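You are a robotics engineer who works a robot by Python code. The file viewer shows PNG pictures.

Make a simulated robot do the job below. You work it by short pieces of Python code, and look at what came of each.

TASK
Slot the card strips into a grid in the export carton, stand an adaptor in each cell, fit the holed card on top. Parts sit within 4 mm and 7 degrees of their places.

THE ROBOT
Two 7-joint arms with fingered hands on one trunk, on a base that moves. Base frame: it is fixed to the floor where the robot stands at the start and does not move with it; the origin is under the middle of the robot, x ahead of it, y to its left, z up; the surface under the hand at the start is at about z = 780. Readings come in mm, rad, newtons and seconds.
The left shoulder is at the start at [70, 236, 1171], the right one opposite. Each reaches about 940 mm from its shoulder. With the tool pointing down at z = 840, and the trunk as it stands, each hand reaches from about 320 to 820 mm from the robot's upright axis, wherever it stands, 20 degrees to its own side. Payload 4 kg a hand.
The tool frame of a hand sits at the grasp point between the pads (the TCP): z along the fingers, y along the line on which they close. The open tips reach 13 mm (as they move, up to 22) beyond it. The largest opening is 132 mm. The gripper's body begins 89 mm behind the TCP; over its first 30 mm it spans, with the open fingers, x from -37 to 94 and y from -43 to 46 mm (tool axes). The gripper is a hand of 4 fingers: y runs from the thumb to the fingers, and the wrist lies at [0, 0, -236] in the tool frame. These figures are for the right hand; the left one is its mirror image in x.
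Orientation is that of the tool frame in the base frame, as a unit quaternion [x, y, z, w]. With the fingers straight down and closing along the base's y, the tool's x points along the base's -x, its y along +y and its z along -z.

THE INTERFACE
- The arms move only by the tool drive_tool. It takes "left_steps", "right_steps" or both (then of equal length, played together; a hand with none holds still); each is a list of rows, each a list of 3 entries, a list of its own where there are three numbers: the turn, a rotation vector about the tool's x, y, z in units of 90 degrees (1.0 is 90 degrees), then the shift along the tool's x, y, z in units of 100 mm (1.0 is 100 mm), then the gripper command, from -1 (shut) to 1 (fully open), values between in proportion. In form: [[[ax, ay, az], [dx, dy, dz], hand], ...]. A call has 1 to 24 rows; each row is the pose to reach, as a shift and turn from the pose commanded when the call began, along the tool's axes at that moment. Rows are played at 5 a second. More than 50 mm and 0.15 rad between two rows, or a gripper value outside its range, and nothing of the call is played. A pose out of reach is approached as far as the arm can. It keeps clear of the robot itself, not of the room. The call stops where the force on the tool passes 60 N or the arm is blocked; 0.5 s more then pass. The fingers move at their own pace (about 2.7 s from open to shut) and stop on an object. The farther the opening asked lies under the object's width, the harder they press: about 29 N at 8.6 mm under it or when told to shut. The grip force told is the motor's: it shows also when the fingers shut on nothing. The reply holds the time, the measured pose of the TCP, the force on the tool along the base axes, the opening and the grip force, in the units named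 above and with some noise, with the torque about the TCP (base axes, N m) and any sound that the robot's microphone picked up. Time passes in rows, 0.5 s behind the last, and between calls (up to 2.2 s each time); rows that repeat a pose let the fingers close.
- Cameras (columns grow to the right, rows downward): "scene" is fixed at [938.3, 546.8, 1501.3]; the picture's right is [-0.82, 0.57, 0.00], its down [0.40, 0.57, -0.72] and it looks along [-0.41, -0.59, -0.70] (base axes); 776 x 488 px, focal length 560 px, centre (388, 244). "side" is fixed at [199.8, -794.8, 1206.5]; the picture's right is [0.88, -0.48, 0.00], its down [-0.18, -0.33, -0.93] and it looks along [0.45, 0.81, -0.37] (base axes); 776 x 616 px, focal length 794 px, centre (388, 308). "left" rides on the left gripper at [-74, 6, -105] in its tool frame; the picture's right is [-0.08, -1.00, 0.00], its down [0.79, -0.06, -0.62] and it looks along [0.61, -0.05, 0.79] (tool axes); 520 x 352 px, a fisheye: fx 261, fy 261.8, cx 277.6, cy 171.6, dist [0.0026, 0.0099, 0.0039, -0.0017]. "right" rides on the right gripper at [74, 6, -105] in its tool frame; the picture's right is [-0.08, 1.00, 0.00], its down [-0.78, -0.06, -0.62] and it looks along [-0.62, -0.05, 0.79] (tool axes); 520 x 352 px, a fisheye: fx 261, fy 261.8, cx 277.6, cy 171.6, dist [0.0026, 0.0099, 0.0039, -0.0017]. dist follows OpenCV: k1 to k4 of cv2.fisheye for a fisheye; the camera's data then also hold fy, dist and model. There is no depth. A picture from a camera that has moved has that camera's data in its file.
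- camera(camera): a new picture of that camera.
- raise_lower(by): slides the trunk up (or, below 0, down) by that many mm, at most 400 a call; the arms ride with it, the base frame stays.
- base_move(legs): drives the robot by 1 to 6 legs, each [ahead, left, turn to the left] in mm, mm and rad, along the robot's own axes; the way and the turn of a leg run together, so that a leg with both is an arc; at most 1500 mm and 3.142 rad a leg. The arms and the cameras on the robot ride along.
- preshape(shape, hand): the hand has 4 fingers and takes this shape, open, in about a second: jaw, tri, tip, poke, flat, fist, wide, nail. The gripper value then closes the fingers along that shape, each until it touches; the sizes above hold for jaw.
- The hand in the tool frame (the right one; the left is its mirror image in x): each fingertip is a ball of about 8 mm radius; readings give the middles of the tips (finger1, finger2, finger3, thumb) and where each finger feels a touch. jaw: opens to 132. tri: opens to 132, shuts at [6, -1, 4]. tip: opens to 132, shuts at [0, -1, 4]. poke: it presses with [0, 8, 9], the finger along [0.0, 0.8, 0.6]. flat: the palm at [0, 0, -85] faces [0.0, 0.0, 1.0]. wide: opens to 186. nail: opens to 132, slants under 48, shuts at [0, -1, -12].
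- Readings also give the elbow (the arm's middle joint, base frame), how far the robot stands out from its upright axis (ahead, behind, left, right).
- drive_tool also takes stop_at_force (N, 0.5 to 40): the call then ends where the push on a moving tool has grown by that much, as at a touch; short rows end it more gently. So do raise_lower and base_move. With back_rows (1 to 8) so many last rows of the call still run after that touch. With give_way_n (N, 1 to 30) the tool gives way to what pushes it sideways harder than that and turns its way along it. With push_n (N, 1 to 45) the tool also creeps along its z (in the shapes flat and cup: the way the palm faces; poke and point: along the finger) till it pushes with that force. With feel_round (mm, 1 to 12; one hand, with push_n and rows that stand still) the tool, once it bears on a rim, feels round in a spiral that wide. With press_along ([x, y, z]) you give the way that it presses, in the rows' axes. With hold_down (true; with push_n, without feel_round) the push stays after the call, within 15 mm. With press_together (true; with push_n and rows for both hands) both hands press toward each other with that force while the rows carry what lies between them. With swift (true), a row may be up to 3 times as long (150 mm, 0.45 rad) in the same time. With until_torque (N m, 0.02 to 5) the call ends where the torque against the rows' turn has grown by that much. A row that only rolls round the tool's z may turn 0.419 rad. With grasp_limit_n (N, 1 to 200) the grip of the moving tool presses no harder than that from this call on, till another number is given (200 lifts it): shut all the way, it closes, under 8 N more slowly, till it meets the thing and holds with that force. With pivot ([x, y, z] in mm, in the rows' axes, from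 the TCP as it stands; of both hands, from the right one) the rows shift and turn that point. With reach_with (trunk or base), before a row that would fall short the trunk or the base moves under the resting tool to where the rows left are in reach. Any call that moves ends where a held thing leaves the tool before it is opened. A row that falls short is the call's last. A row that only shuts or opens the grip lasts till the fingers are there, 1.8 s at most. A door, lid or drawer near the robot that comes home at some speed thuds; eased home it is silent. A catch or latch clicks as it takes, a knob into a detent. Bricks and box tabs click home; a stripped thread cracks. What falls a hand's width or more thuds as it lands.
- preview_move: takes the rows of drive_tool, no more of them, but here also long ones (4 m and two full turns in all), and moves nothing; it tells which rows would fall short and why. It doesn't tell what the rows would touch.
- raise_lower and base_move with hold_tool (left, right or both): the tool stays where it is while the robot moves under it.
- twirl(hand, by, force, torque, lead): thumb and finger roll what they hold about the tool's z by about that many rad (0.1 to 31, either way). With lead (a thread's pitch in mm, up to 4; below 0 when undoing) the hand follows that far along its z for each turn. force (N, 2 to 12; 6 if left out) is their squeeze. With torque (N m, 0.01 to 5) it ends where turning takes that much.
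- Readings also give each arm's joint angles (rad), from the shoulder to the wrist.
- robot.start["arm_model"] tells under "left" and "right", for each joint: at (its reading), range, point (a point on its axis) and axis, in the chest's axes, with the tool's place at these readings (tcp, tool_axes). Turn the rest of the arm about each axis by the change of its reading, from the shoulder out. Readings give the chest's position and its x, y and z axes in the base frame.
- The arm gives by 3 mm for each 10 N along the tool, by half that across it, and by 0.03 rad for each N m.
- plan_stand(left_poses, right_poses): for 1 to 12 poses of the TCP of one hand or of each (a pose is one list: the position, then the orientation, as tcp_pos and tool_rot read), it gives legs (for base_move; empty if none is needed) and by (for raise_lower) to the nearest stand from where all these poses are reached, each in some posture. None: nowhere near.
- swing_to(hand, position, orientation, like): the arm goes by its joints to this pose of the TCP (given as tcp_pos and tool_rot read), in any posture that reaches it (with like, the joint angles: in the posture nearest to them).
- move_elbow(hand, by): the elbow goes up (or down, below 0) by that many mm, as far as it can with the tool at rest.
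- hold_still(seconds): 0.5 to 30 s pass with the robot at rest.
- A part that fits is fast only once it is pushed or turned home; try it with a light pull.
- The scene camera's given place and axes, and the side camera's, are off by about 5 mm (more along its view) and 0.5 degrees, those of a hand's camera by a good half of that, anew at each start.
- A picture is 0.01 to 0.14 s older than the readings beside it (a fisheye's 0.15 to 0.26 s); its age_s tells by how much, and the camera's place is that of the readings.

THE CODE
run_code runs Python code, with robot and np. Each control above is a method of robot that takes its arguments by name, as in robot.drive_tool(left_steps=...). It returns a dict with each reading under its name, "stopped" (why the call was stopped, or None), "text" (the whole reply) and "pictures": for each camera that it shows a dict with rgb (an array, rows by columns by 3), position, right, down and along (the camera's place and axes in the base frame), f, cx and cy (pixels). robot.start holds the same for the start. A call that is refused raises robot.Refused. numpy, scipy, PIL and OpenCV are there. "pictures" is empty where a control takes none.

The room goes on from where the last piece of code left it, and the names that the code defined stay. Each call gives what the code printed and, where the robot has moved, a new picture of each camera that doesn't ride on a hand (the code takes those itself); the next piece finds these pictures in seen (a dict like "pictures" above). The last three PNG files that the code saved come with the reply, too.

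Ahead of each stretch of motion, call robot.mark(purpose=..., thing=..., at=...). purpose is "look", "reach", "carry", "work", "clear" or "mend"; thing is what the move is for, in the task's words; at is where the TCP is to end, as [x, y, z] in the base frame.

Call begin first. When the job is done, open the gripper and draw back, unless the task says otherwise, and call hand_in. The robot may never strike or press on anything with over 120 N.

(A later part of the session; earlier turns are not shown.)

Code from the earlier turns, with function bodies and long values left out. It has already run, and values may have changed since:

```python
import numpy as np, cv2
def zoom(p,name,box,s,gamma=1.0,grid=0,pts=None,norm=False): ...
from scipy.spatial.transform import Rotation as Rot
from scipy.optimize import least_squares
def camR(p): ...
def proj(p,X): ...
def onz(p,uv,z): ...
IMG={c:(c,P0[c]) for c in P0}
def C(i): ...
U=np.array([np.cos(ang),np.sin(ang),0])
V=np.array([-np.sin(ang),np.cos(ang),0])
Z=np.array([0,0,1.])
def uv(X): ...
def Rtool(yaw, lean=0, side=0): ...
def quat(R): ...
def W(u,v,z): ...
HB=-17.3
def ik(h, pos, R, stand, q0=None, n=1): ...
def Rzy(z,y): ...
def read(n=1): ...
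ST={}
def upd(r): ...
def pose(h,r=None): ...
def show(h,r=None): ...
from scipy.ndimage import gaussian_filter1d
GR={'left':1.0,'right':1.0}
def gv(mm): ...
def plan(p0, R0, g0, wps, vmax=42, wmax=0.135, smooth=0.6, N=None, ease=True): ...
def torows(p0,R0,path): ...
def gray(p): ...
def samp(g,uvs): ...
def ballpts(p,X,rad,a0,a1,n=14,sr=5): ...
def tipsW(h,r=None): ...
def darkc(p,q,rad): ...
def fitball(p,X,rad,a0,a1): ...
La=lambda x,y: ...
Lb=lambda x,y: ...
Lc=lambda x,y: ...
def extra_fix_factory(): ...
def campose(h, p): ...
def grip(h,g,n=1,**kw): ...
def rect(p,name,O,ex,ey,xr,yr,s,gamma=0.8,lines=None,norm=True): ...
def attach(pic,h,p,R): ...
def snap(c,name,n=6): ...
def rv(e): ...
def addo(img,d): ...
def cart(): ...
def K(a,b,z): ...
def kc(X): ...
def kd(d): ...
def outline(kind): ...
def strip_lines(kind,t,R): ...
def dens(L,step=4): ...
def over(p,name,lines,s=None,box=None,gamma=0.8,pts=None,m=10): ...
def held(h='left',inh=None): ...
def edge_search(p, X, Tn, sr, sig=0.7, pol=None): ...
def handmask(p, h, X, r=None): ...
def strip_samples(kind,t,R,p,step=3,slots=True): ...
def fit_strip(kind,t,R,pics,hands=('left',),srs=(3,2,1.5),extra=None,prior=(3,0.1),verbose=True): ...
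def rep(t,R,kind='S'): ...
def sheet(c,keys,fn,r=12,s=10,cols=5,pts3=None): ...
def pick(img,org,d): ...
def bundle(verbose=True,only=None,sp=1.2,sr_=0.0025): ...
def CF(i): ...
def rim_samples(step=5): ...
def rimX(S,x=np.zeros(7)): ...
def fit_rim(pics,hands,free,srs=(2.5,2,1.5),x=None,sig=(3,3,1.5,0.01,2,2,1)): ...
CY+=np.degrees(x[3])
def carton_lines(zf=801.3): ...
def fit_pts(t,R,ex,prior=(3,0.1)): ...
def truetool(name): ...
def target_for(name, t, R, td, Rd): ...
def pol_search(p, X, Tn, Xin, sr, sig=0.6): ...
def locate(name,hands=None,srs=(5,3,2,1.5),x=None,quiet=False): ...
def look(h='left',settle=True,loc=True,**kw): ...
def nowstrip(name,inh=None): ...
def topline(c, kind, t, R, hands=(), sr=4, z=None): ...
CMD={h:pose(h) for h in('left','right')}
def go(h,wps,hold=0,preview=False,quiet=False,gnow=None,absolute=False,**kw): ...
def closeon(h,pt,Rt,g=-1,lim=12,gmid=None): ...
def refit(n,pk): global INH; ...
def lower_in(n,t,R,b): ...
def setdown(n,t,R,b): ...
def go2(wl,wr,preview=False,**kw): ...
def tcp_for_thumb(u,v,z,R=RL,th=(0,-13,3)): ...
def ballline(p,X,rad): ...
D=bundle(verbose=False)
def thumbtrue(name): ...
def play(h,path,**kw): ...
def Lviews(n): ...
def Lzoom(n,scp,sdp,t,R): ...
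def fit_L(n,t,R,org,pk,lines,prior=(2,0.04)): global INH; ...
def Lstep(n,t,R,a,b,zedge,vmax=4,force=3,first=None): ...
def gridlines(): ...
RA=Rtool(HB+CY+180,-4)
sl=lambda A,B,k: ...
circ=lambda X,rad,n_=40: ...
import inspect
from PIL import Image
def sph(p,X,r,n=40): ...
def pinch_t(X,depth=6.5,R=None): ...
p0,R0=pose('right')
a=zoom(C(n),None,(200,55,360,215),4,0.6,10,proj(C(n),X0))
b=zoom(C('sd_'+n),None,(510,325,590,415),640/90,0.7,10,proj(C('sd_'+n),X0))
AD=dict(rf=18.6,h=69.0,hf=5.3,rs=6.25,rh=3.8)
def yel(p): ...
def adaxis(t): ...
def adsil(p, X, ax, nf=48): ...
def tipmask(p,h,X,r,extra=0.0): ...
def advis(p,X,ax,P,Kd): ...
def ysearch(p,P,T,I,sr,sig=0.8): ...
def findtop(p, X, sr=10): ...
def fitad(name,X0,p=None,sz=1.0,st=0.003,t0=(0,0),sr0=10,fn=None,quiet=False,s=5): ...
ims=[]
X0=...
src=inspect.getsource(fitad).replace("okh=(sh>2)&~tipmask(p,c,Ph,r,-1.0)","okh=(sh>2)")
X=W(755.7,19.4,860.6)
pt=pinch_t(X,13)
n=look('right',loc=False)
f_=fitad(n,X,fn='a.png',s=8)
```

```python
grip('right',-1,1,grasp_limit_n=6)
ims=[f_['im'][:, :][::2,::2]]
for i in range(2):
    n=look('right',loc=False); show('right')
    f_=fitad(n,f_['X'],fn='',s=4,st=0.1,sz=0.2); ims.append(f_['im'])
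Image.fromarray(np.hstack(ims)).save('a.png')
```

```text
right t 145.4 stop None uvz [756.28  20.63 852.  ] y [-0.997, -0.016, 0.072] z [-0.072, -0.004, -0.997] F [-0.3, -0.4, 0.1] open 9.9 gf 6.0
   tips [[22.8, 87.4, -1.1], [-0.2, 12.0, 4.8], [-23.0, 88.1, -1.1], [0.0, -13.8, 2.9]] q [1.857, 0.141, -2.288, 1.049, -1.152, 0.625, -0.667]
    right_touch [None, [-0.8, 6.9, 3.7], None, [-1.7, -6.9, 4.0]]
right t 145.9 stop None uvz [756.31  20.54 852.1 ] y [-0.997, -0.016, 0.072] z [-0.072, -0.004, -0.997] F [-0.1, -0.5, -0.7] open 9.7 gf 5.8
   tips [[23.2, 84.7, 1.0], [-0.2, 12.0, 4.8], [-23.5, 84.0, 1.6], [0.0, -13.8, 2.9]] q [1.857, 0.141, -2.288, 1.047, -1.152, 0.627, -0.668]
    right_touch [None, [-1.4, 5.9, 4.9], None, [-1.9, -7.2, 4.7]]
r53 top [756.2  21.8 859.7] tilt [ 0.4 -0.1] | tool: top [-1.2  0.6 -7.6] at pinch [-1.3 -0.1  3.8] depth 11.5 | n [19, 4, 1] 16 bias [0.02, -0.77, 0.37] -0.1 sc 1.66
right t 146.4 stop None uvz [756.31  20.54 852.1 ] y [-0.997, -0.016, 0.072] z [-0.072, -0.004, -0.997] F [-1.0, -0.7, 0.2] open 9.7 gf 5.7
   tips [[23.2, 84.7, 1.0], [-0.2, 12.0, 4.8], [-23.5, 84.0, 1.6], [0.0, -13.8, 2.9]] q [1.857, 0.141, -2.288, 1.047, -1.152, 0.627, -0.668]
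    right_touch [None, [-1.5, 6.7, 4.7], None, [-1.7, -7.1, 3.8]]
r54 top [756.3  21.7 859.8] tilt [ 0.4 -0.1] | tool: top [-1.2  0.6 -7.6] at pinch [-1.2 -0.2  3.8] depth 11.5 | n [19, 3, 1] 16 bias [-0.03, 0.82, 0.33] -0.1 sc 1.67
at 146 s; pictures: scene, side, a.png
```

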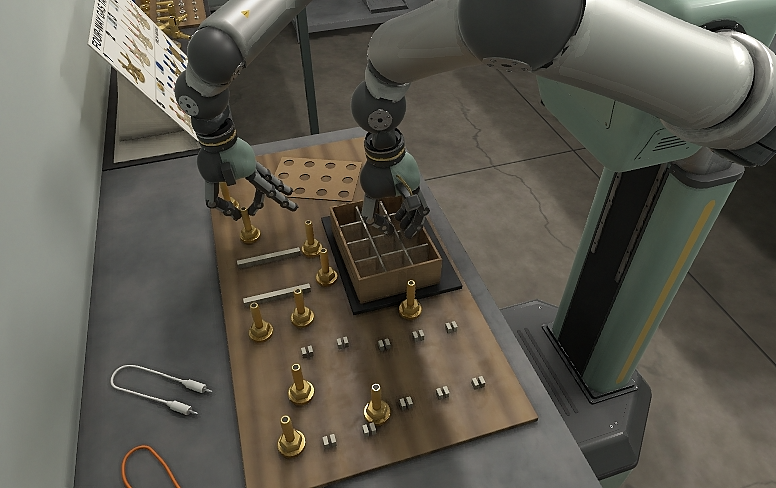

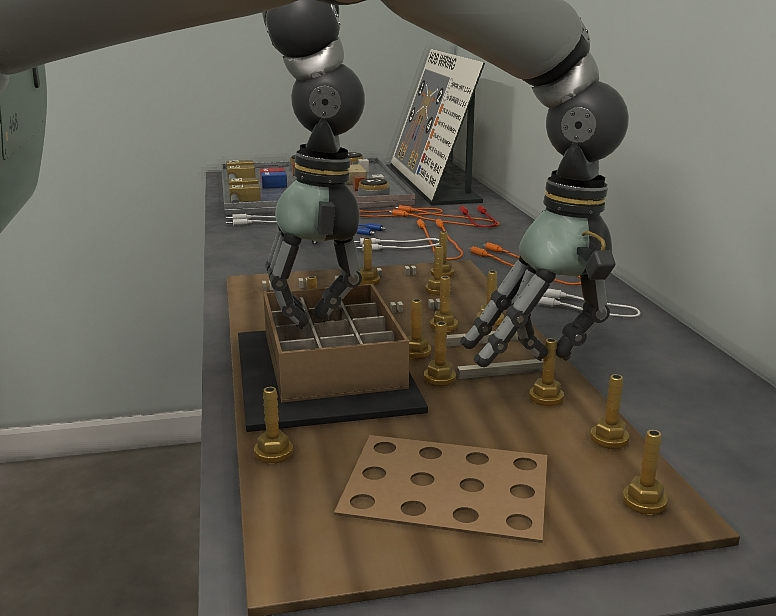

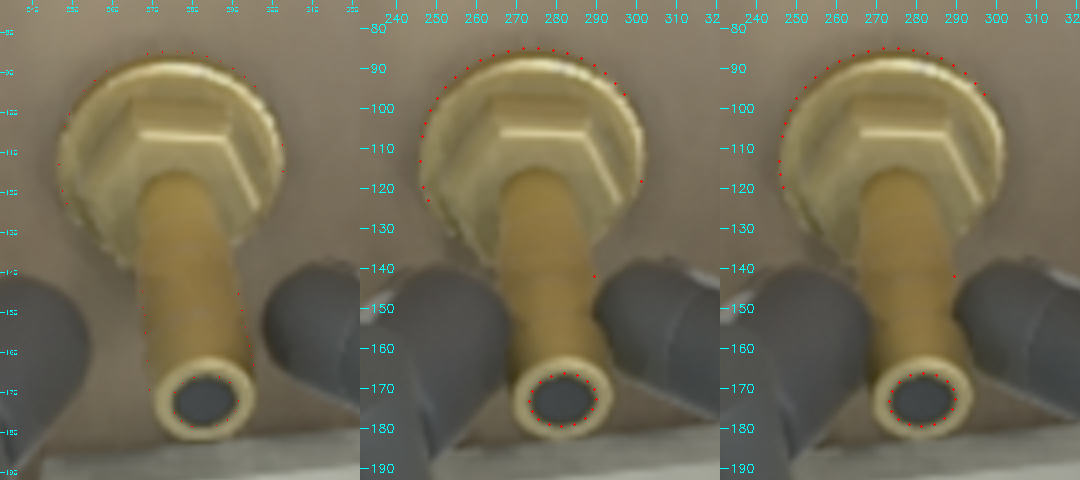

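```python
for k,(c,p) in IMG.items():
    r=p.get('reading')
    if r and r.get(c+'_touch'):
        print(k,[None if t is None else (np.array(t)-np.array(f)).round(1).tolist() for t,f in zip(r[c+'_touch'],r[c+'_fingertips'])],r[c+'_gripper_force'],r[c+'_opening'])
def held(name,Xt,at,**kw):
    tp,R=IMG[name][1]['tool']; a=R@at
    return fitad(name,tp+R@Xt,t0=(a@U/a[2],a@V/a[2]),**kw)
p0,R0=pose('right')
robot.mark(purpose='carry',thing='adaptor',at=(p0+9*Z).round(1).tolist())
play('right',[(p0+4*Z,R0,-1),(p0+9*Z,R0,-1)])
ims=[]; F0=f_
for i in range(3):
    n=look('right',settle=i>0,loc=False); show('right')
    f_=held(n,F0['Xt'],F0['at'],fn='',s=4,st=0.1,sz=0.2); ims.append(f_['im'])
Image.fromarray(np.hstack(ims)).save('a.png')
```

```text
l4 [[0.0, -5.2, -1.6], [-0.1, -6.3, -1.6], [0.2, -6.4, 0.0], [0.5, 5.4, 1.7]] 11.3 0.6
l5 [[0.2, -5.0, -1.9], [-0.9, -7.0, -0.5], [0.2, -6.1, -0.9], [1.0, 7.0, 0.6]] 12.3 0.6
l6 [[0.5, -5.3, -1.3], [0.0, -6.2, -2.0], [0.7, -6.7, -1.3], [0.1, 6.0, 1.1]] 11.5 0.6
l11 [[0.1, -4.8, -1.8], [0.0, -6.5, -0.4], [1.3, -5.7, -0.7], [0.6, 5.3, -0.5]] 11.8 0.9
l12 [[-0.5, -6.1, -0.3], [-1.0, -7.1, -0.2], [0.5, -6.2, -1.7], [1.2, 6.0, 0.2]] 12.0 1.2
l15 [[0.0, -5.2, -2.0], [-0.7, -5.2, -1.1], [0.3, -6.0, -1.2], [0.3, 7.5, 1.1]] 11.7 0.1
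l16 [[-0.8, -7.4, -1.9], [-0.3, -6.1, -0.9], [0.5, -5.6, -0.4], [0.3, 7.8, 1.1]] 11.9 0.0
l17 [[-0.9, -6.6, -2.4], [-0.3, -6.2, -0.7], [-0.4, -5.9, -1.5], [0.2, 7.6, 1.4]] 11.7 0.0
l20 [[-0.8, -6.2, -2.3], [0.8, -5.2, -0.6], [0.6, -5.1, -1.3], [-0.2, 6.8, 0.8]] 12.0 0.0
l21 [[-1.1, -6.9, -1.8], [0.7, -5.9, -1.2], [0.0, -6.1, -1.6], [-0.2, 6.5, 1.0]] 11.9 0.0
l22 [[-0.9, -6.5, -1.2], [0.2, -5.0, -1.4], [0.4, -5.6, -0.3], [0.5, 6.3, 2.2]] 11.7 0.0
r27 [[-0.3, -5.7, -0.1], [-0.9, -6.9, -1.3], [-0.6, -5.0, -1.5], [0.1, 5.9, -0.1]] 14.1 1.6
r28 [[-0.3, -5.4, -0.4], [-1.3, -5.6, -0.5], [0.3, -5.7, -1.2], [-0.6, 6.5, 0.0]] 14.1 1.3
l31 [[0.9, -6.6, -1.4], [0.2, -5.1, -1.3], [0.4, -5.7, 0.6], [0.0, 6.8, 0.0]] 13.8 0.5
l32 [[-0.5, -6.5, -1.7], [1.0, -5.8, -0.1], [1.6, -6.0, 0.4], [0.0, 5.0, 0.6]] 14.0 0.1
l33 [[0.1, -5.8, -0.5], [0.2, -5.7, -0.2], [0.0, -6.3, 0.2], [0.4, 6.0, 0.7]] 13.8 0.1
l34 [[0.1, -6.9, -0.9], [-0.7, -5.8, -0.9], [0.8, -6.4, -0.1], [0.6, 5.7, -0.1]] 13.5 0.2
l35 [[-0.2, -5.7, -1.1], [-0.6, -5.7, -0.9], [0.8, -6.3, 0.2], [0.2, 6.0, 0.3]] 14.0 0.2
l36 [None, None, None, [2.5, -2.3, 12.5]] 0.0 10.1
r38 [[0.9, -5.1, -1.2], [0.3, -5.6, -1.4], [0.1, -4.9, -0.9], [0.0, 6.9, 0.8]] 14.1 0.2
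r39 [[0.2, -5.5, -1.1], [0.1, -5.2, -1.9], [0.0, -5.6, 0.4], [0.5, 7.3, 1.5]] 14.1 0.5
l42 [[0.7, -6.5, 0.1], [-0.4, -6.2, -0.7], [0.5, -6.7, -1.1], [-0.2, 6.9, 0.1]] 13.8 0.0
l43 [[0.3, -5.7, 0.5], [-1.4, -5.9, 0.7], [-0.6, -6.1, -1.2], [-0.5, 7.1, 0.9]] 14.6 0.0
l44 [[-0.5, -6.1, -1.2], [-0.8, -5.1, -0.1], [0.1, -7.4, -1.0], [-0.1, 7.4, 0.0]] 13.9 0.0
l45 [None, None, None, [2.4, -2.4, 10.3]] 0.0 7.7
r47 [None, [-3.2, -2.2, -0.7], [5.9, 0.4, -0.2], [-3.1, 4.3, 2.2]] 13.8 1.7
r48 [None, [-3.6, -4.1, -1.4], [5.4, 1.5, -0.4], [-3.7, 4.9, 1.9]] 9.2 0.0
r50 [None, None, [4.3, -2.2, 9.6], None] 14.1 0.0
r53 [None, [-1.2, -6.1, 0.1], None, [-1.9, 6.6, 1.8]] 5.8 9.7
r54 [None, [-1.3, -5.3, -0.1], None, [-1.7, 6.7, 0.9]] 5.7 9.7
right t 147.3 stop None uvz [756.38  19.3  862.6 ] y [-0.997, -0.016, 0.072] z [-0.072, -0.004, -0.997] F [0.2, -0.1, -0.3] open 9.1 gf 5.5
   tips [[23.2, 84.7, 1.0], [-0.2, 12.0, 4.8], [-23.5, 84.0, 1.6], [0.0, -13.8, 2.9]] q [1.871, 0.14, -2.286, 1.051, -1.164, 0.637, -0.672]
    right_touch [None, [-0.7, 6.3, 5.3], None, [-2.4, -6.9, 4.1]]
right t 147.3 stop None uvz [756.38  19.3  862.6 ] y [-0.997, -0.016, 0.072] z [-0.072, -0.004, -0.997] F [0.2, -0.1, -0.3] open 9.1 gf 5.5
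   tips [[23.2, 84.7, 1.0], [-0.2, 12.0, 4.8], [-23.5, 84.0, 1.6], [0.0, -13.8, 2.9]] q [1.871, 0.14, -2.286, 1.051, -1.164, 0.637, -0.672]
    right_touch [None, [-0.7, 6.3, 5.3], None, [-2.4, -6.9, 4.1]]
r55 top [756.3  20.3 870.3] tilt [-1.  -0.3] | tool: top [-1.   0.6 -7.6] at pinch [-1.1 -0.4  3.8] depth 11.5 | n [18, 8, 1] 16 bias [-0.02, -0.2, 1.07] -0.0 sc 1.67
right t 147.8 stop None uvz [756.57  19.36 862.8 ] y [-0.997, -0.016, 0.072] z [-0.072, -0.004, -0.997] F [1.4, 0.1, -1.8] open 9.1 gf 6.0
   tips [[23.2, 84.7, 1.0], [-0.2, 12.0, 4.8], [-23.5, 84.0, 1.6], [0.0, -13.8, 2.9]] q [1.873, 0.14, -2.286, 1.051, -1.164, 0.637, -0.672]
    right_touch [None, [-0.8, 6.4, 4.9], None, [-1.3, -6.9, 4.1]]
r56 top [756.5  20.4 870.5] tilt [-1.1 -0.3] | tool: top [-1.   0.6 -7.6] at pinch [-1.1 -0.4  3.8] depth 11.5 | n [18, 8, 2] 16 bias [-0.18, -0.25, 1.1] 0.0 sc 1.66
right t 148.3 stop None uvz [756.57  19.36 862.8 ] y [-0.997, -0.016, 0.072] z [-0.072, -0.004, -0.997] F [-0.3, 0.8, -1.9] open 9.1 gf 5.9
   tips [[23.2, 84.7, 1.0], [-0.2, 12.0, 4.8], [-23.5, 84.0, 1.6], [0.0, -13.8, 2.9]] q [1.873, 0.14, -2.286, 1.051, -1.164, 0.637, -0.672]
    right_touch [None, [-0.9, 5.9, 4.2], None, [-2.6, -6.7, 3.6]]
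r57 top [756.5  20.4 870.5] tilt [-1.1 -0.4] | tool: top [-1.   0.6 -7.6] at pinch [-1.1 -0.4  3.8] depth 11.5 | n [18, 8, 2] 16 bias [-0.13, -0.25, 0.97] -0.0 sc 1.66
at 148 s; pictures: scene, side, a.png
```

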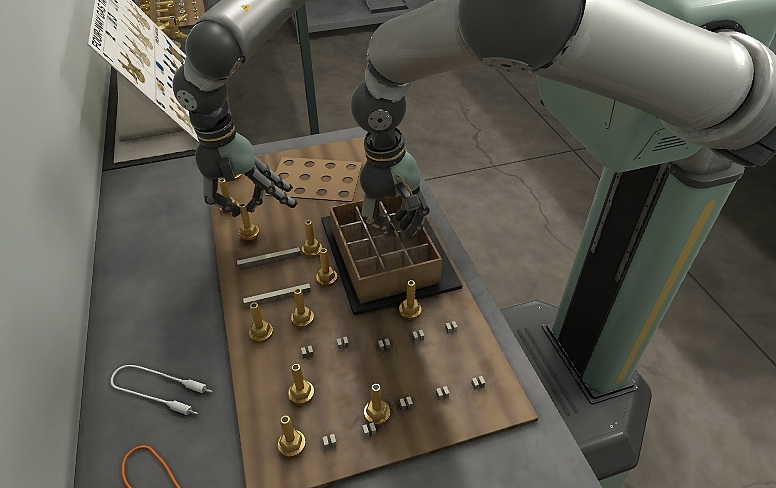

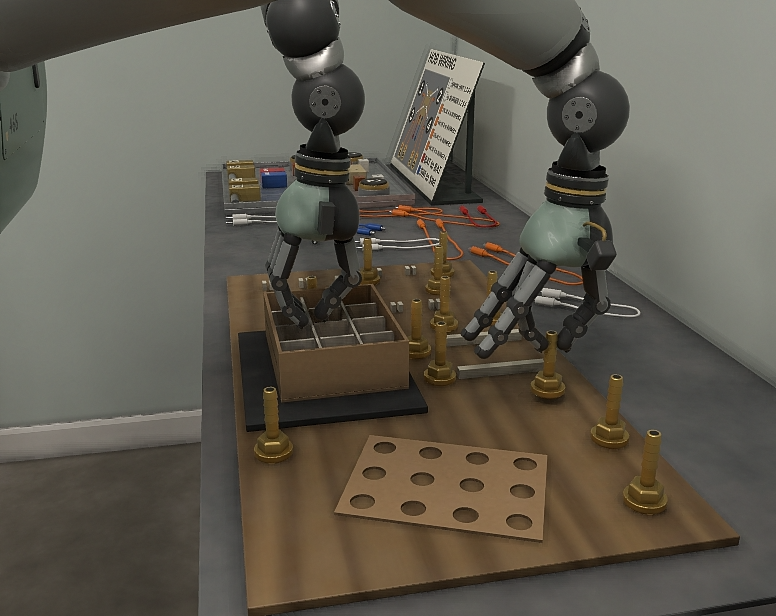

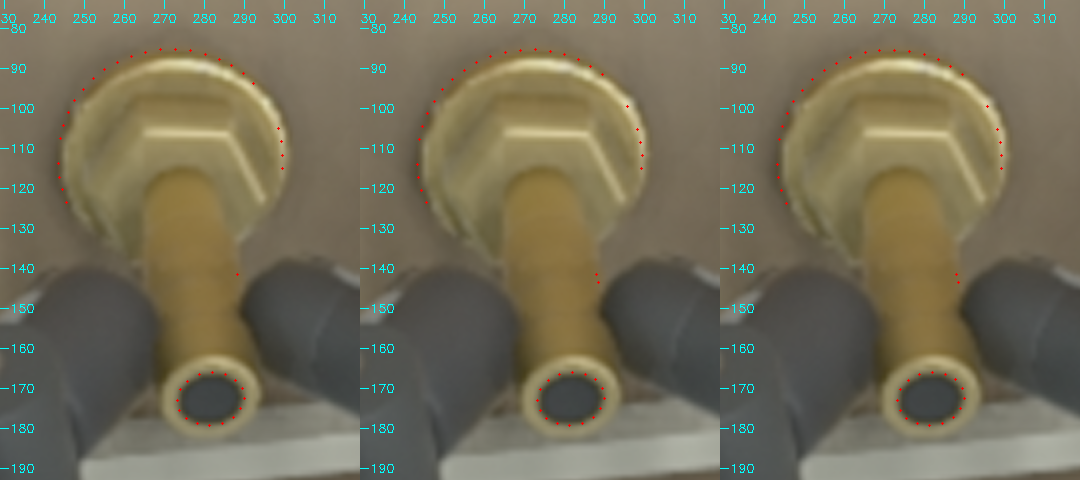

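```python
print([ (j['range']) for j in robot.start['arm_model']['right']['joints']] if 'joints' in robot.start['arm_model']['right'] else robot.start['arm_model']['right'])
def RY(d,lean=-4.5,side=0): return Rtool(HB+CY+180+d,lean,side)
print(uv(RY(45)[:,1]),uv(RY(-45)[:,1]))
```

```text
{'at': [2.36527, 0.3913, -2.04657, 1.57516, -1.46084, 0.7175, 1.04528], 'range': [[-1.15192, 2.96706], [-0.40143, 2.56563], [-2.56563, 2.56563], [0.03491, 2.51327], [-1.46608, 1.46608], [-2.00713, 2.00713], [-3.00197, 3.00197]], 'point': [[66.0, -162.8, 0.4], [66.0, -236.1, 0.4], [133.3, -275.9, 69.3], [308.0, -342.9, 227.8], [485.7, -124.1, 226.2], [530.7, -150.0, 167.3], [531.0, -150.0, 112.3]], 'axis': [[0.0, -1.0, -0.0005], [0.7158, 0.0003, -0.6983], [0.6455, -0.3818, 0.6615], [-0.5143, 0.4231, 0.746], [0.6479, -0.3781, 0.6612], [0.502, 0.8649, 0.0027], [0.0055, -0.0001, -1.0]], 'slides': [False, False, False, False, False, False, False], 'tcp': [532.0, -150.0, -69.0], 'tool_axes': [[-1.0, 0.0005, -0.0055], [0.0005, 1.0, -0.0001], [0.0055, -0.0001, -1.0]]}
[-0.69 -0.72  0.08] [-0.72  0.69  0.08]
at 148 s; pictures: none, as the robot has not moved
```

```python
RR=RY(45); RL=RY(-45); ZF=803.6
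HOLD={'right':dict(Xt=f_['Xt'],at=f_['at'])}
def cellpose(h,cell,zb,R):
    H=HOLD[h]; Bt=H['Xt']-AD['h']*H['at']; return K(cell[0],cell[1],zb)-R@Bt
def atz(p,z): q=np.array(p,float); q[2]=z; return q
def upright(h,R):
    a=R@HOLD[h]['at']; w=np.cross(a,Z); return Rot.from_rotvec(w).as_matrix()@R
pr,Rr=pose('right'); pl,Rl=pose('left')
Rc=upright('right',RR); ph=cellpose('right',(45,-22.5),861,Rc); print(uv(ph),uv(Rc[:,2]).round(3))
pa=atz(pinch_t(D['A9'],9,RL),890)
wr=[(atz(pr,915),Rr,-1),(atz(pr+(ph-pr)*0.25,950),sl(Rr,Rc,0.25),-1),(atz(ph,950),Rc,-1),(ph,Rc,-1)]
wl=[(atz(pl,905),Rl,GR['left']),(atz(pl+(pa-pl)*0.15,915),sl(Rl,RL,0.15),gv(40)),(atz(pa,905),RL,1),(pa,RL,1)]
ok=go2(wl,wr,preview=True,vmax=40)
if ok:
    robot.mark(purpose='carry',thing='adaptor',at=ph.round(1).tolist())
    go2(wl,wr,vmax=40)
    upd(robot.preshape(shape='tip',hand='left')); GR['left']=1
    nr=look('right',settle=False); nl=look('left',settle=False,loc=False); show('right'); show('left')
    fr=held(nr,HOLD['right']['Xt'],HOLD['right']['at'],fn='',st=0.1,sz=0.2)
    fl=fitad(nl,D['A9'],fn='a.png')
    over(CF(nr),'b.png',carton_lines(ZF)[:2]+gridlines(),box=(130,20,430,250),s=4,gamma=0.7)
```

```text
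[584.71 126.92 922.34] [-0.06 -0.07 -1.  ]
12 every row is in reach
left 
left t 151.8 stop None uvz [755.55 441.98 888.5 ] y [-0.718, 0.692, 0.075] z [-0.055, 0.051, -0.997] F [0.6, -0.4, 0.3] open 107.2 gf 0.1
   tips [[-22.8, 66.0, 5.2], [0.5, 65.4, 4.9], [23.3, 66.2, 5.4], [-0.8, -65.4, 3.7]] q [1.965, 0.34, -2.396, 1.121, -1.178, 0.621, -1.618]
   err [ 0.3  -1.03 -1.5 ]
right t 151.8 stop None uvz [584.27 128.67 921.1 ] y [-0.695, -0.713, 0.088] z [-0.059, -0.066, -0.996] F [-0.2, 0.6, -0.8] open 9.3 gf 6.5
   tips [[23.2, 83.7, 1.9], [-0.2, 12.0, 4.8], [-23.5, 84.0, 1.6], [0.0, -13.8, 2.9]] q [2.121, 0.154, -2.073, 1.773, -1.138, 0.506, -0.801]
    right_touch [None, [-0.6, 5.7, 4.7], None, [-2.2, -6.6, 4.4]]
   err [-0.44  1.75 -1.24]
r58 offset [ 0.03 -0.07 -0.45] [-0.03 -0.05 -0.32] n [75, 50, 40, 64] med 0.1
right t 152.9 stop None uvz [584.17 128.64 921.  ] y [-0.693, -0.715, 0.089] z [-0.057, -0.068, -0.996] F [0.2, -0.6, -0.7] open 9.3 gf 6.4
   tips [[23.2, 83.7, 1.9], [-0.2, 12.0, 4.8], [-23.5, 84.0, 1.6], [0.0, -13.8, 2.9]] q [2.121, 0.154, -2.073, 1.773, -1.138, 0.506, -0.801]
    right_touch [None, [-1.1, 5.7, 5.2], None, [-2.1, -6.9, 3.8]]
left t 152.9 stop None uvz [755.55 441.98 888.6 ] y [-0.718, 0.692, 0.075] z [-0.055, 0.051, -0.997] F [0.8, -0.4, 0.0] open 131.3 gf 0.1
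   tips [[-23.3, 100.4, -10.3], [0.5, 74.4, 5.1], [23.2, 99.9, -10.0], [0.5, -76.7, 2.8]] q [1.965, 0.34, -2.396, 1.121, -1.178, 0.621, -1.618]
r58 top [583.4 129.5 928.7] tilt [ 1.6 -1.7] | tool: top [-1.1  0.6 -7.7] at pinch [-1.6 -0.4  3.9] depth 11.6 | n [15, 7, 1] 16 bias [0.11, -0.02, 0.84] 0.01 sc 1.65
l59 top [754.6 442.9 861.7] tilt [-0.1 -0.1] | tool: top [-0.1 -0.7 26.9] at pinch [-0.   1.   3.9] depth -23.0 | n [20, 2, 18] 16 bias [0.02, 1.2, 0.18] 0.4 sc 0.99
box (130, 20, 430, 250) s 4
at 153 s; pictures: scene, side, a.png, b.png
```

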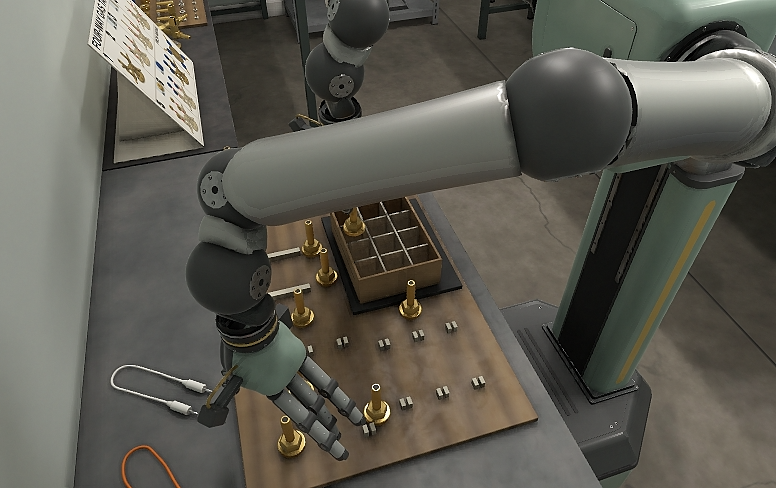

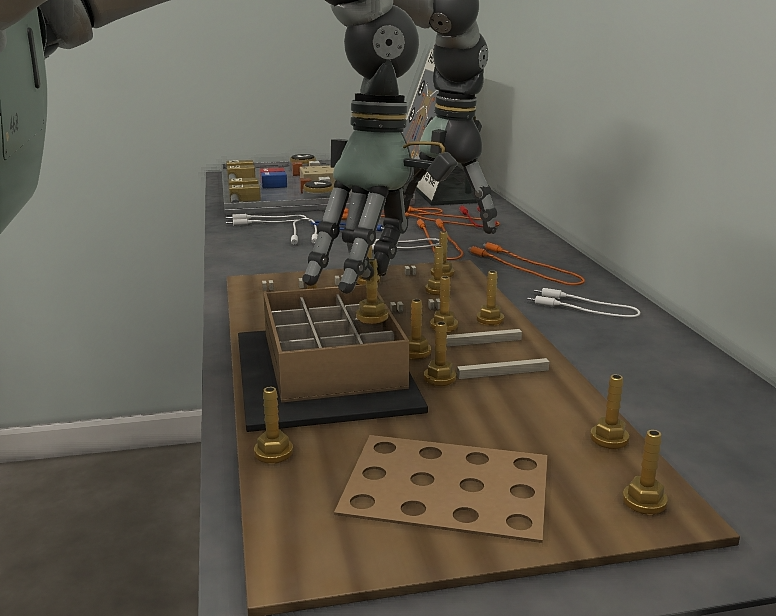

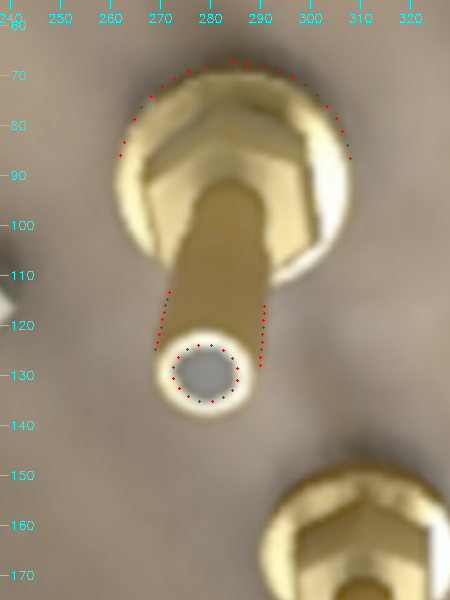

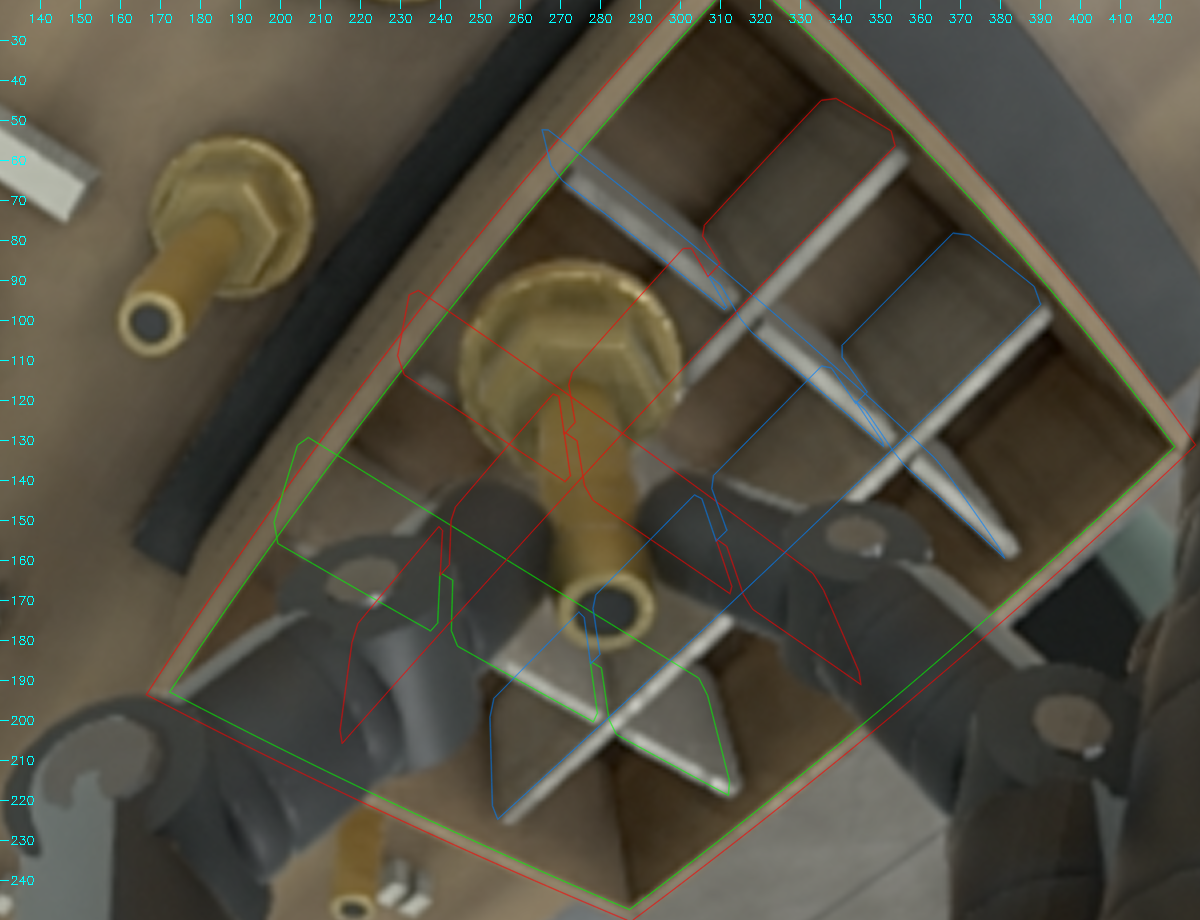

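```python
def gridrect(name,fn,B=None,s=6,z=848.6,xr=(-75,75),yr=(-97,97),G=None):
    cu,cv=cart(); G=G or GRID
    L=[[(a+e,-87),(a+e,87)] for a in G['a'] for e in(-1.5,1.5)]+[[(-65,b+e),(65,b+e)] for b in G['b'] for e in(-1.5,1.5)]
    if B is not None:
        k=kc(B); t=np.linspace(0,2*np.pi,40); L.append(list(zip(k[0]+18.6*np.cos(t),k[1]+18.6*np.sin(t))))
    return rect(CF(name),fn,K(0,0,z),cu,cv,xr,yr,s,0.7,L)
GRID=dict(a=[-22.5,22.5],b=[-45,0,45])
fr=held(nr,HOLD['right']['Xt'],HOLD['right']['at'],fn='',st=0.1,sz=0.2)
def toCF(name,X):
    a,b=C(name),CF(name); G=camR(b).T@camR(a); return b['position']+G@(X-a['position'])
Bt=toCF(nr,fr['B']); print('flange',kc(Bt))
im=gridrect(nr,None,Bt,s=5.5)
Image.fromarray(np.hstack([im,cv2.resize(fr['im'],None,fx=len(im)/len(fr['im']),fy=len(im)/len(fr['im']))[:len(im),100:700]])).save('a.png')
```

```text
r58 top [583.4 129.5 928.7] tilt [ 1.6 -1.7] | tool: top [-1.1  0.6 -7.7] at pinch [-1.6 -0.4  3.9] depth 11.6 | n [15, 7, 1] 16 bias [0.11, -0.02, 0.84] 0.01 sc 1.65
flange [ 43.03 -18.49 859.2 ]
at 153 s; pictures: a.png
```

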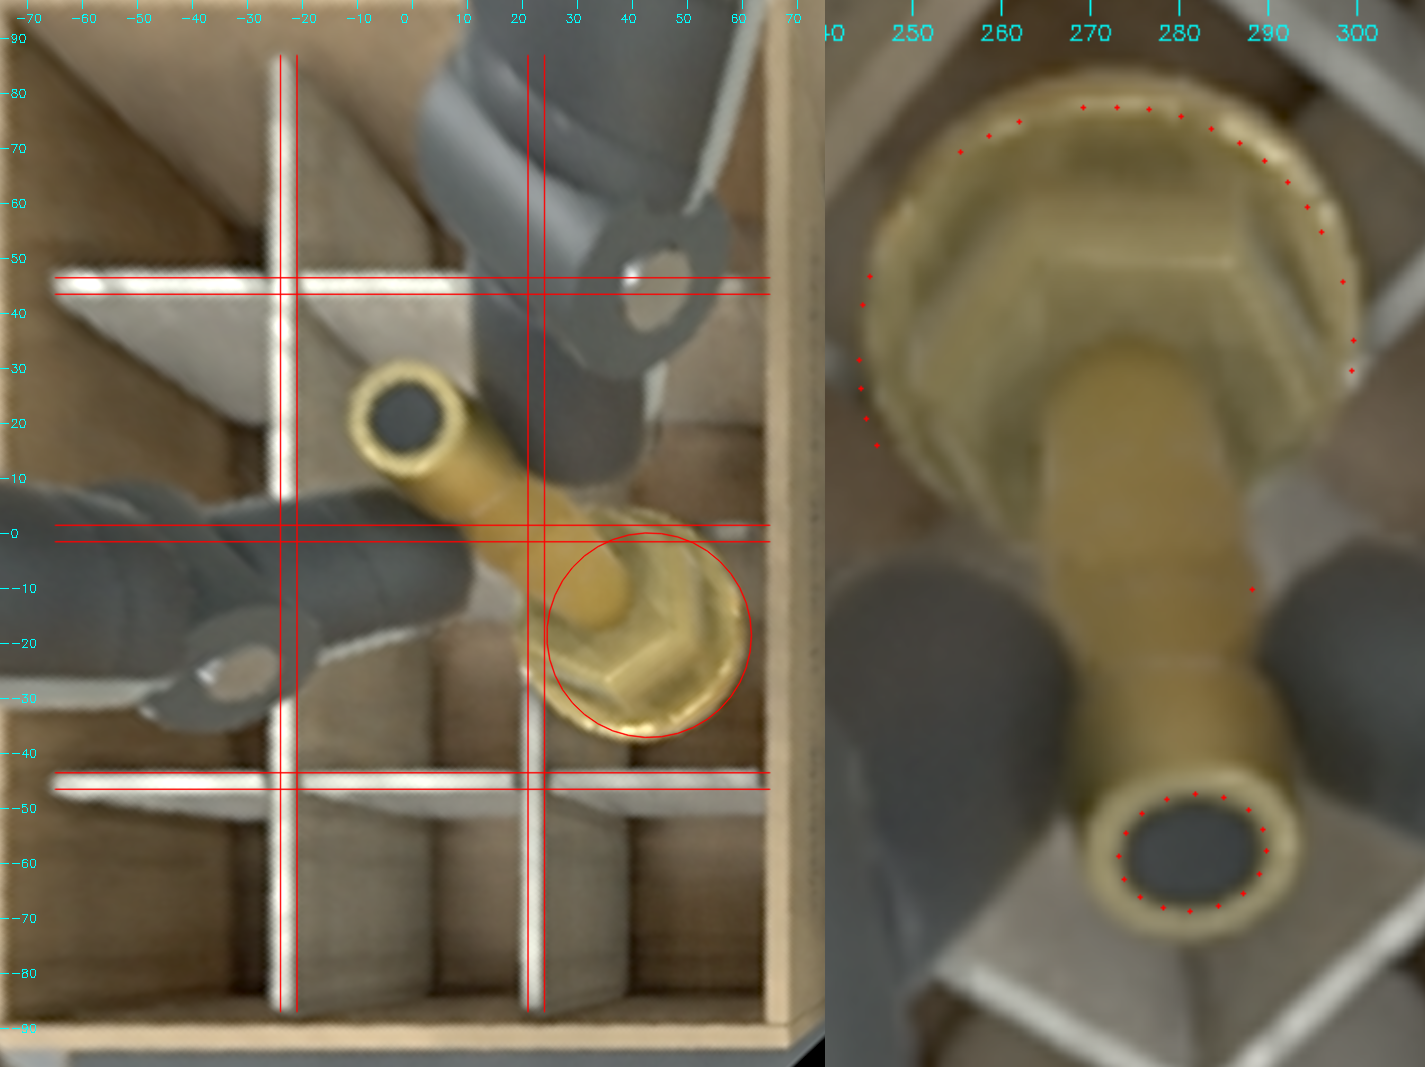

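```python
def yel(p):
    if 'yel2' not in p:
        a=np.asarray(p['rgb'],float); p['yel2']=(2*a[...,1]-a[...,0]-a[...,2])/100+0.25*np.log(a.mean(2)+8)
    return p['yel2']
def yel0(p):
    a=np.asarray(p['rgb'],float); return ((a[...,0]+a[...,1])/2-a[...,2])/(a.mean(2)+12)
exec(inspect.getsource(findtop).replace("y=yel(p)","y=yel0(p)"))
src=src.replace("p['yel']=yel(raw)","p['yel2']=yel(raw)").replace("s_>0.025","s_>0.018"); exec(src)
ims=[]
for sz in (0.2,10):
    f_=fitad('r51',W(755.7,19.3,860.6),fn='',sz=sz,s=3.5); f2=fitad('r52',W(755.7,21,860.6),fn='',sz=sz,s=3.5); f3=fitad(nl,D['A9'],fn='',sz=sz,s=3.5)
ims+=[f2['im'],f3['im']]
for nm in('r57',nr):
    f_=held(nm,HOLD['right']['Xt'],HOLD['right']['at'],fn='',st=0.1,sz=0.2,s=3.5); ims.append(f_['im'])
print('flange',kc(toCF(nr,f_['B'])))
Image.fromarray(np.hstack(ims)).save('a.png')
```

```text
r51 top [755.7  19.3 860.5] tilt [ 0.  -1.7] | tool: top [-11.5  -6.6  23.9] at pinch [-11.   -5.2   5.8] depth -18.2 | n [21, 8, 16] 16 bias [-0.21, 0.1, 0.46] 0.05 sc 1.57
r52 top [755.6  21.  860.5] tilt [ 0.2 -2. ] | tool: top [-0.3  1.4 -8.3] at pinch [-0.8  0.5  3.6] depth 12.0 | n [20, 8, 7] 16 bias [-0.29, -0.05, 0.29] -0.01 sc 1.67
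l59 top [754.  442.3 860.5] tilt [0.5 0.4] | tool: top [ 0.8 -0.7 28.1] at pinch [0.6 1.  3.9] depth -24.2 | n [20, 10, 1] 16 bias [-0.25, 0.05, -1.15] 0.35 sc 0.99
r51 top [755.7  21.5 857.3] tilt [ 0.1 -0.7] | tool: top [-13.7  -6.8  27.1] at pinch [-13.4  -5.3   5.8] depth -21.3 | n [21, 8, 16] 16 bias [-0.29, 0.48, 0.62] -0.1 sc 1.57
r52 top [755.4  23.7 857. ] tilt [ 0.1 -0.5] | tool: top [-3.1  1.3 -4.8] at pinch [-3.2  0.7  3.6] depth 8.5 | n [20, 8, 8] 16 bias [-0.24, 0.64, 0.38] -0.24 sc 1.67
l59 top [752.6 441.1 856.9] tilt [0. 0.] | tool: top [ 2.6 -0.9 31.7] at pinch [2.7 1.2 3.9] depth -27.8 | n [20, 10, 2] 16 bias [0.02, 0.43, -1.16] 0.16 sc 0.99
r57 top [756.5  20.4 870.5] tilt [-0.2 -1.6] | tool: top [-1.   0.6 -7.7] at pinch [-1.4 -0.3  3.8] depth 11.5 | n [20, 8, 0] 16 bias [-0.09, 0.05, None] -0.01 sc 1.66
r58 top [583.4 129.5 928.6] tilt [0.5 0.4] | tool: top [-1.1  0.6 -7.6] at pinch [-1.2 -0.3  3.8] depth 11.5 | n [20, 8, 0] 16 bias [-0.04, -0.09, None] 0.03 sc 1.65
flange [ 44.34 -21.03 859.12]
at 153 s; pictures: a.png
```

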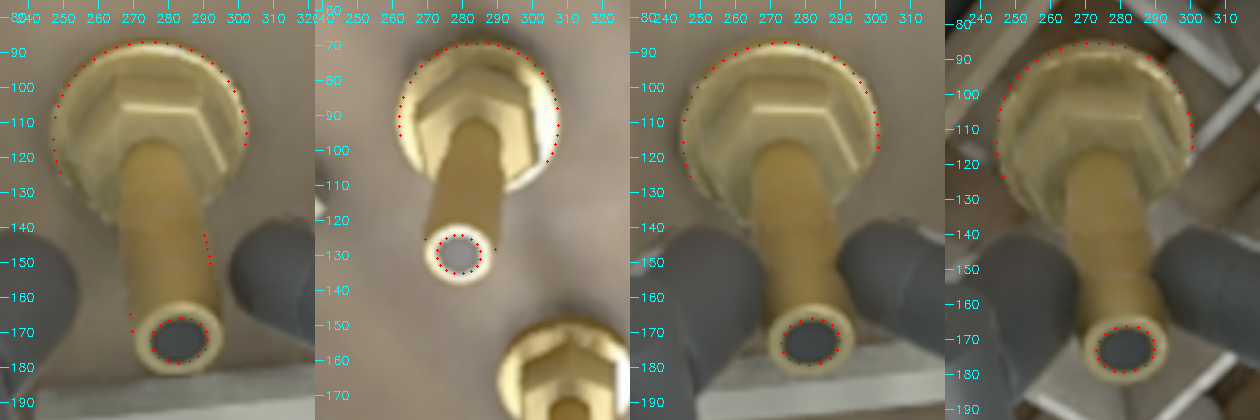

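```python
MODE=[0]
def yel(p):
    a=np.asarray(p['rgb'],float)
    return ((a[...,0]+a[...,1])/2-a[...,2])/(a.mean(2)+12) if MODE[0]==0 else (2*a[...,1]-a[...,0]-a[...,2])/100+0.25*np.log(a.mean(2)+8)
src=src.replace("p['yel2']=yel(raw); ",""); exec(src)
def play2(paths,**kw):
    st_={h:pose(h) for h in paths}; N=max(len(v) for v in paths.values())
    paths={h:v+[v[-1]]*(N-len(v)) for h,v in paths.items()}
    r=upd(robot.drive_tool(**{h+'_steps':torows(*st_[h],paths[h]) for h in paths},**kw))
    for h in paths:
        e=paths[h][-1]; p0,R0=st_[h]; pc,Rc=CMD[h]; GR[h]=e[2]
        CMD[h]=pose(h) if r['stopped'] else (pc+Rc@R0.T@(e[0]-p0),Rc@R0.T@e[1])
        brief(h,e[0])
    return r
def brief(h,tgt=None):
    r=ST['r']; p,R=pose(h); T=r.get(h+'_touch'); F=r[h+'_fingertips']
    print(h,'t',r['clock'],'stop',r['stopped'],'uvz',uv(p).round(1),'' if tgt is None else 'err %s'%kd(p-tgt).round(1),'F',r[h+'_wrist_force'],'open',r[h+'_opening'],'gf',r[h+'_gripper_force'],'touch',None if not T else [None if t is None else (np.array(t)-f).round(1).tolist() for t,f in zip(T,F)],[(k,r[k]) for k in r if 'sound' in k or 'heard' in k])
PIN=np.array([0,-0.6,3.8]); GRID=dict(a=[-23.2,21.9],b=[-45,0,45.2])
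def cellc(cell):
    A=[-66,GRID['a'][0]-1.5,GRID['a'][0]+1.5,GRID['a'][1]-1.5,GRID['a'][1]+1.5,66]; Bq=[-88.5]+[b+e for b in GRID['b'] for e in(-1.5,1.5)]+[88.5]
    i=int(round(cell[0]/45))+1; j=int(round((cell[1]+67.5)/45))
    return (A[2*i]+A[2*i+1])/2,(Bq[2*j]+Bq[2*j+1])/2
def down_path(h,Bt,cell):
    p0,R0=pose(h); c=cellc(cell); d=K(c[0],c[1],Bt[2])-Bt; H=Bt[2]-ZF
    zs=[1.5,5,10]+list(np.arange(15,H-4,5))+[H-3,H-1,H+1,H+2.5]
    return [(p0+d*(0.8 if i==0 else 1)-z*Z,R0,-1) for i,z in enumerate(zs)]
pr_=down_path('right',toCF(nr,f_['B']),(45,-22.5))
XA=W(754.3,442.6,861.0); pt=pinch_t(XA,10,RL)
pl_=plan(*pose('left'),1,[(pt+22*Z,RL,gv(40)),(pt,RL,gv(22))],N=11)
gs=np.linspace(1,gv(22),11)[1:].tolist()+[gv(22)]; pl_=[(a,b,g) for (a,b,_),g in zip(pl_,gs)]
print(len(pr_),len(pl_))
robot.mark(purpose='carry',thing='adaptor',at=pr_[-3][0].round(1).tolist())
p00=pose('right')[0]
play2({'right':pr_,'left':pl_},stop_at_force=3)
print('went down',p00[2]-pose('right')[0][2],'expected',toCF(nr,f_['B'])[2]-ZF)
n1=look('right',settle=False); n2=look('left',settle=False,loc=False)
MODE[0]=1; g1=held(n1,HOLD['right']['Xt'],HOLD['right']['at'],fn='',st=0.1,sz=0.2); print('flange',kc(toCF(n1,g1['B'])),'top',kc(toCF(n1,g1['X'])))
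MODE[0]=0; g2=fitad(n2,XA,fn='')
Image.fromarray(np.hstack([g1['im'],g2['im']])).save('a.png')
```

```text
15 11
right t 156.6 stop stopped in row 15 (right hand): the force on the tool changed by as much as was asked; the commanded pose now lies on the row's line, as far along as the tool got uvz [585.9 125.6 866.1] err [ 1.3 -1.6  3.1] F [0.3, -0.5, -0.7] open 9.3 gf 6.0 touch [None, [-0.1, -6.4, 0.3], None, [-2.3, 5.9, 1.3]] []
left t 156.6 stop stopped in row 15 (right hand): the force on the tool changed by as much as was asked; the commanded pose now lies on the row's line, as far along as the tool got uvz [753.4 445.3 853.1] err [-0.7  2.5 -1.7] F [-0.7, -0.5, -0.5] open 23.0 gf 0.1 touch None []
went down 54.89999999999998 expected 55.52125797941653
r60 offset [-0.88 -0.06  0.92] [-0.2  -0.4  -0.13] n [31, 41, 38, 37] med 0.12
r60 top [584.7 126.5 873.8] tilt [ 0.8 -0.7] | tool: top [-1.4  0.8 -7.6] at pinch [-1.6 -0.2  3.8] depth 11.5 | n [4, 1, 0] 16 bias [-0.01, 0.37, None] 0.0 sc 1.67
flange [ 45.21 -23.4  805.13] top [ 45.66 -24.02 874.13]
l61 top [754.5 443.9 860.5] tilt [-0.   0.1] | tool: top [ 0.3 -1.2 -7.5] at pinch [ 0.2 -2.2  4.5] depth 12.1 | n [21, 1, 24] 16 bias [-0.04, 1.39, 0.03] 0.3 sc 1.17
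at 157 s; pictures: scene, side, a.png
```

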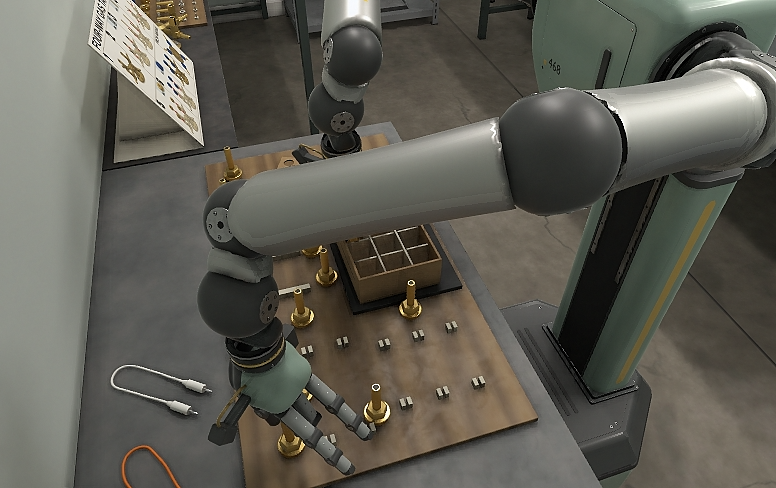

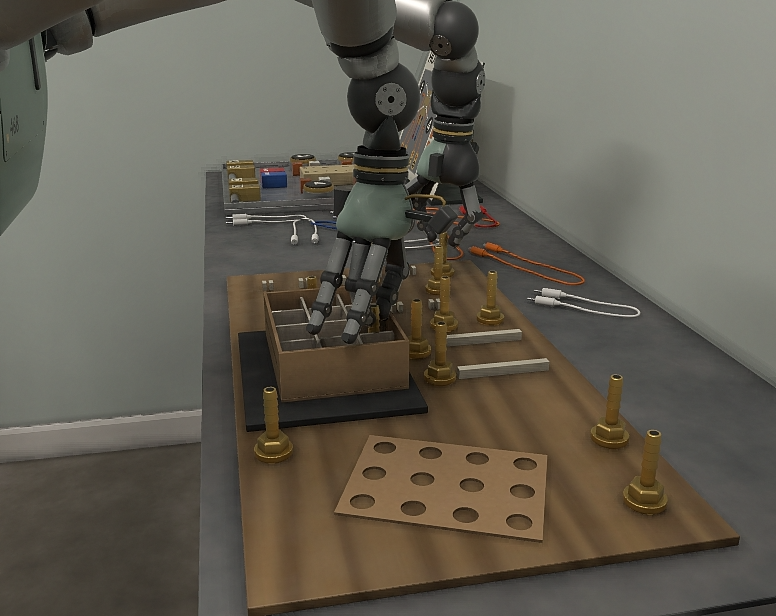

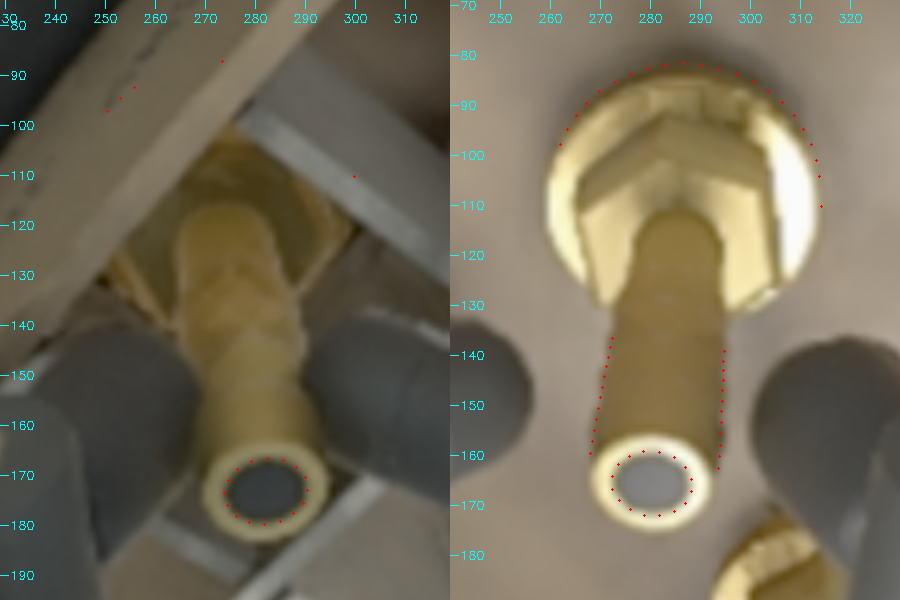

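```python
def other(h): return 'left' if h=='right' else 'right'
def swapgrip(X,Y,XA,op=19):
    # X lets go, Y closes
    paths={}
    if X: paths[X]=[pose(X)+(gv(op),)]
    if Y: paths[Y]=[pose(Y)+(-1,)]
    play2(paths,grasp_limit_n=6)
    if Y:
        n=look(Y,settle=False,loc=False); MODE[0]=0; g=fitad(n,XA,fn='',st=0.1,sz=0.2); HOLD[Y]=dict(Xt=g['Xt'],at=g['at']); return g
robot.mark(purpose='clear',thing='adaptor',at=pose('right')[0].round(1).tolist())
g=swapgrip('right','left',g2['X']); Image.fromarray(g['im']).save('a.png'); print(ST['r']['left_fingertips'],ST['r']['right_fingertips'])
```

```text
right t 158.1 stop None uvz [585.5 125.6 866. ] err [-0.3  0.  -0.1] F [-0.4, 0.7, 0.4] open 20.6 gf 0.1 touch [None, None, None, [5.3, -5.4, 4.2]] []
left t 158.1 stop None uvz [753.3 445.4 853.1] err [-0.   0.1  0. ] F [-0.4, 0.9, -0.1] open 9.6 gf 6.2 touch [None, [-0.1, -4.9, -0.8], None, [1.2, 8.0, 1.4]] []
l62 top [753.8 444.5 860.5] tilt [-0.3  0.4] | tool: top [ 0.4 -0.4 -7.4] at pinch [ 0.4 -1.3  3.8] depth 11.3 | n [20, 4, 2] 16 bias [0.08, 1.09, 0.67] 0.25 sc 1.20
[[-23.2, 94.4, -4.9], [0.4, 11.2, 5.0], [22.7, 93.3, -4.7], [-0.4, -15.0, 2.6]] [[22.9, 87.6, -1.2], [-0.1, 17.3, 5.2], [-23.2, 88.2, -0.9], [-0.2, -20.8, 2.8]]
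at 158 s; pictures: scene, side, a.png
```

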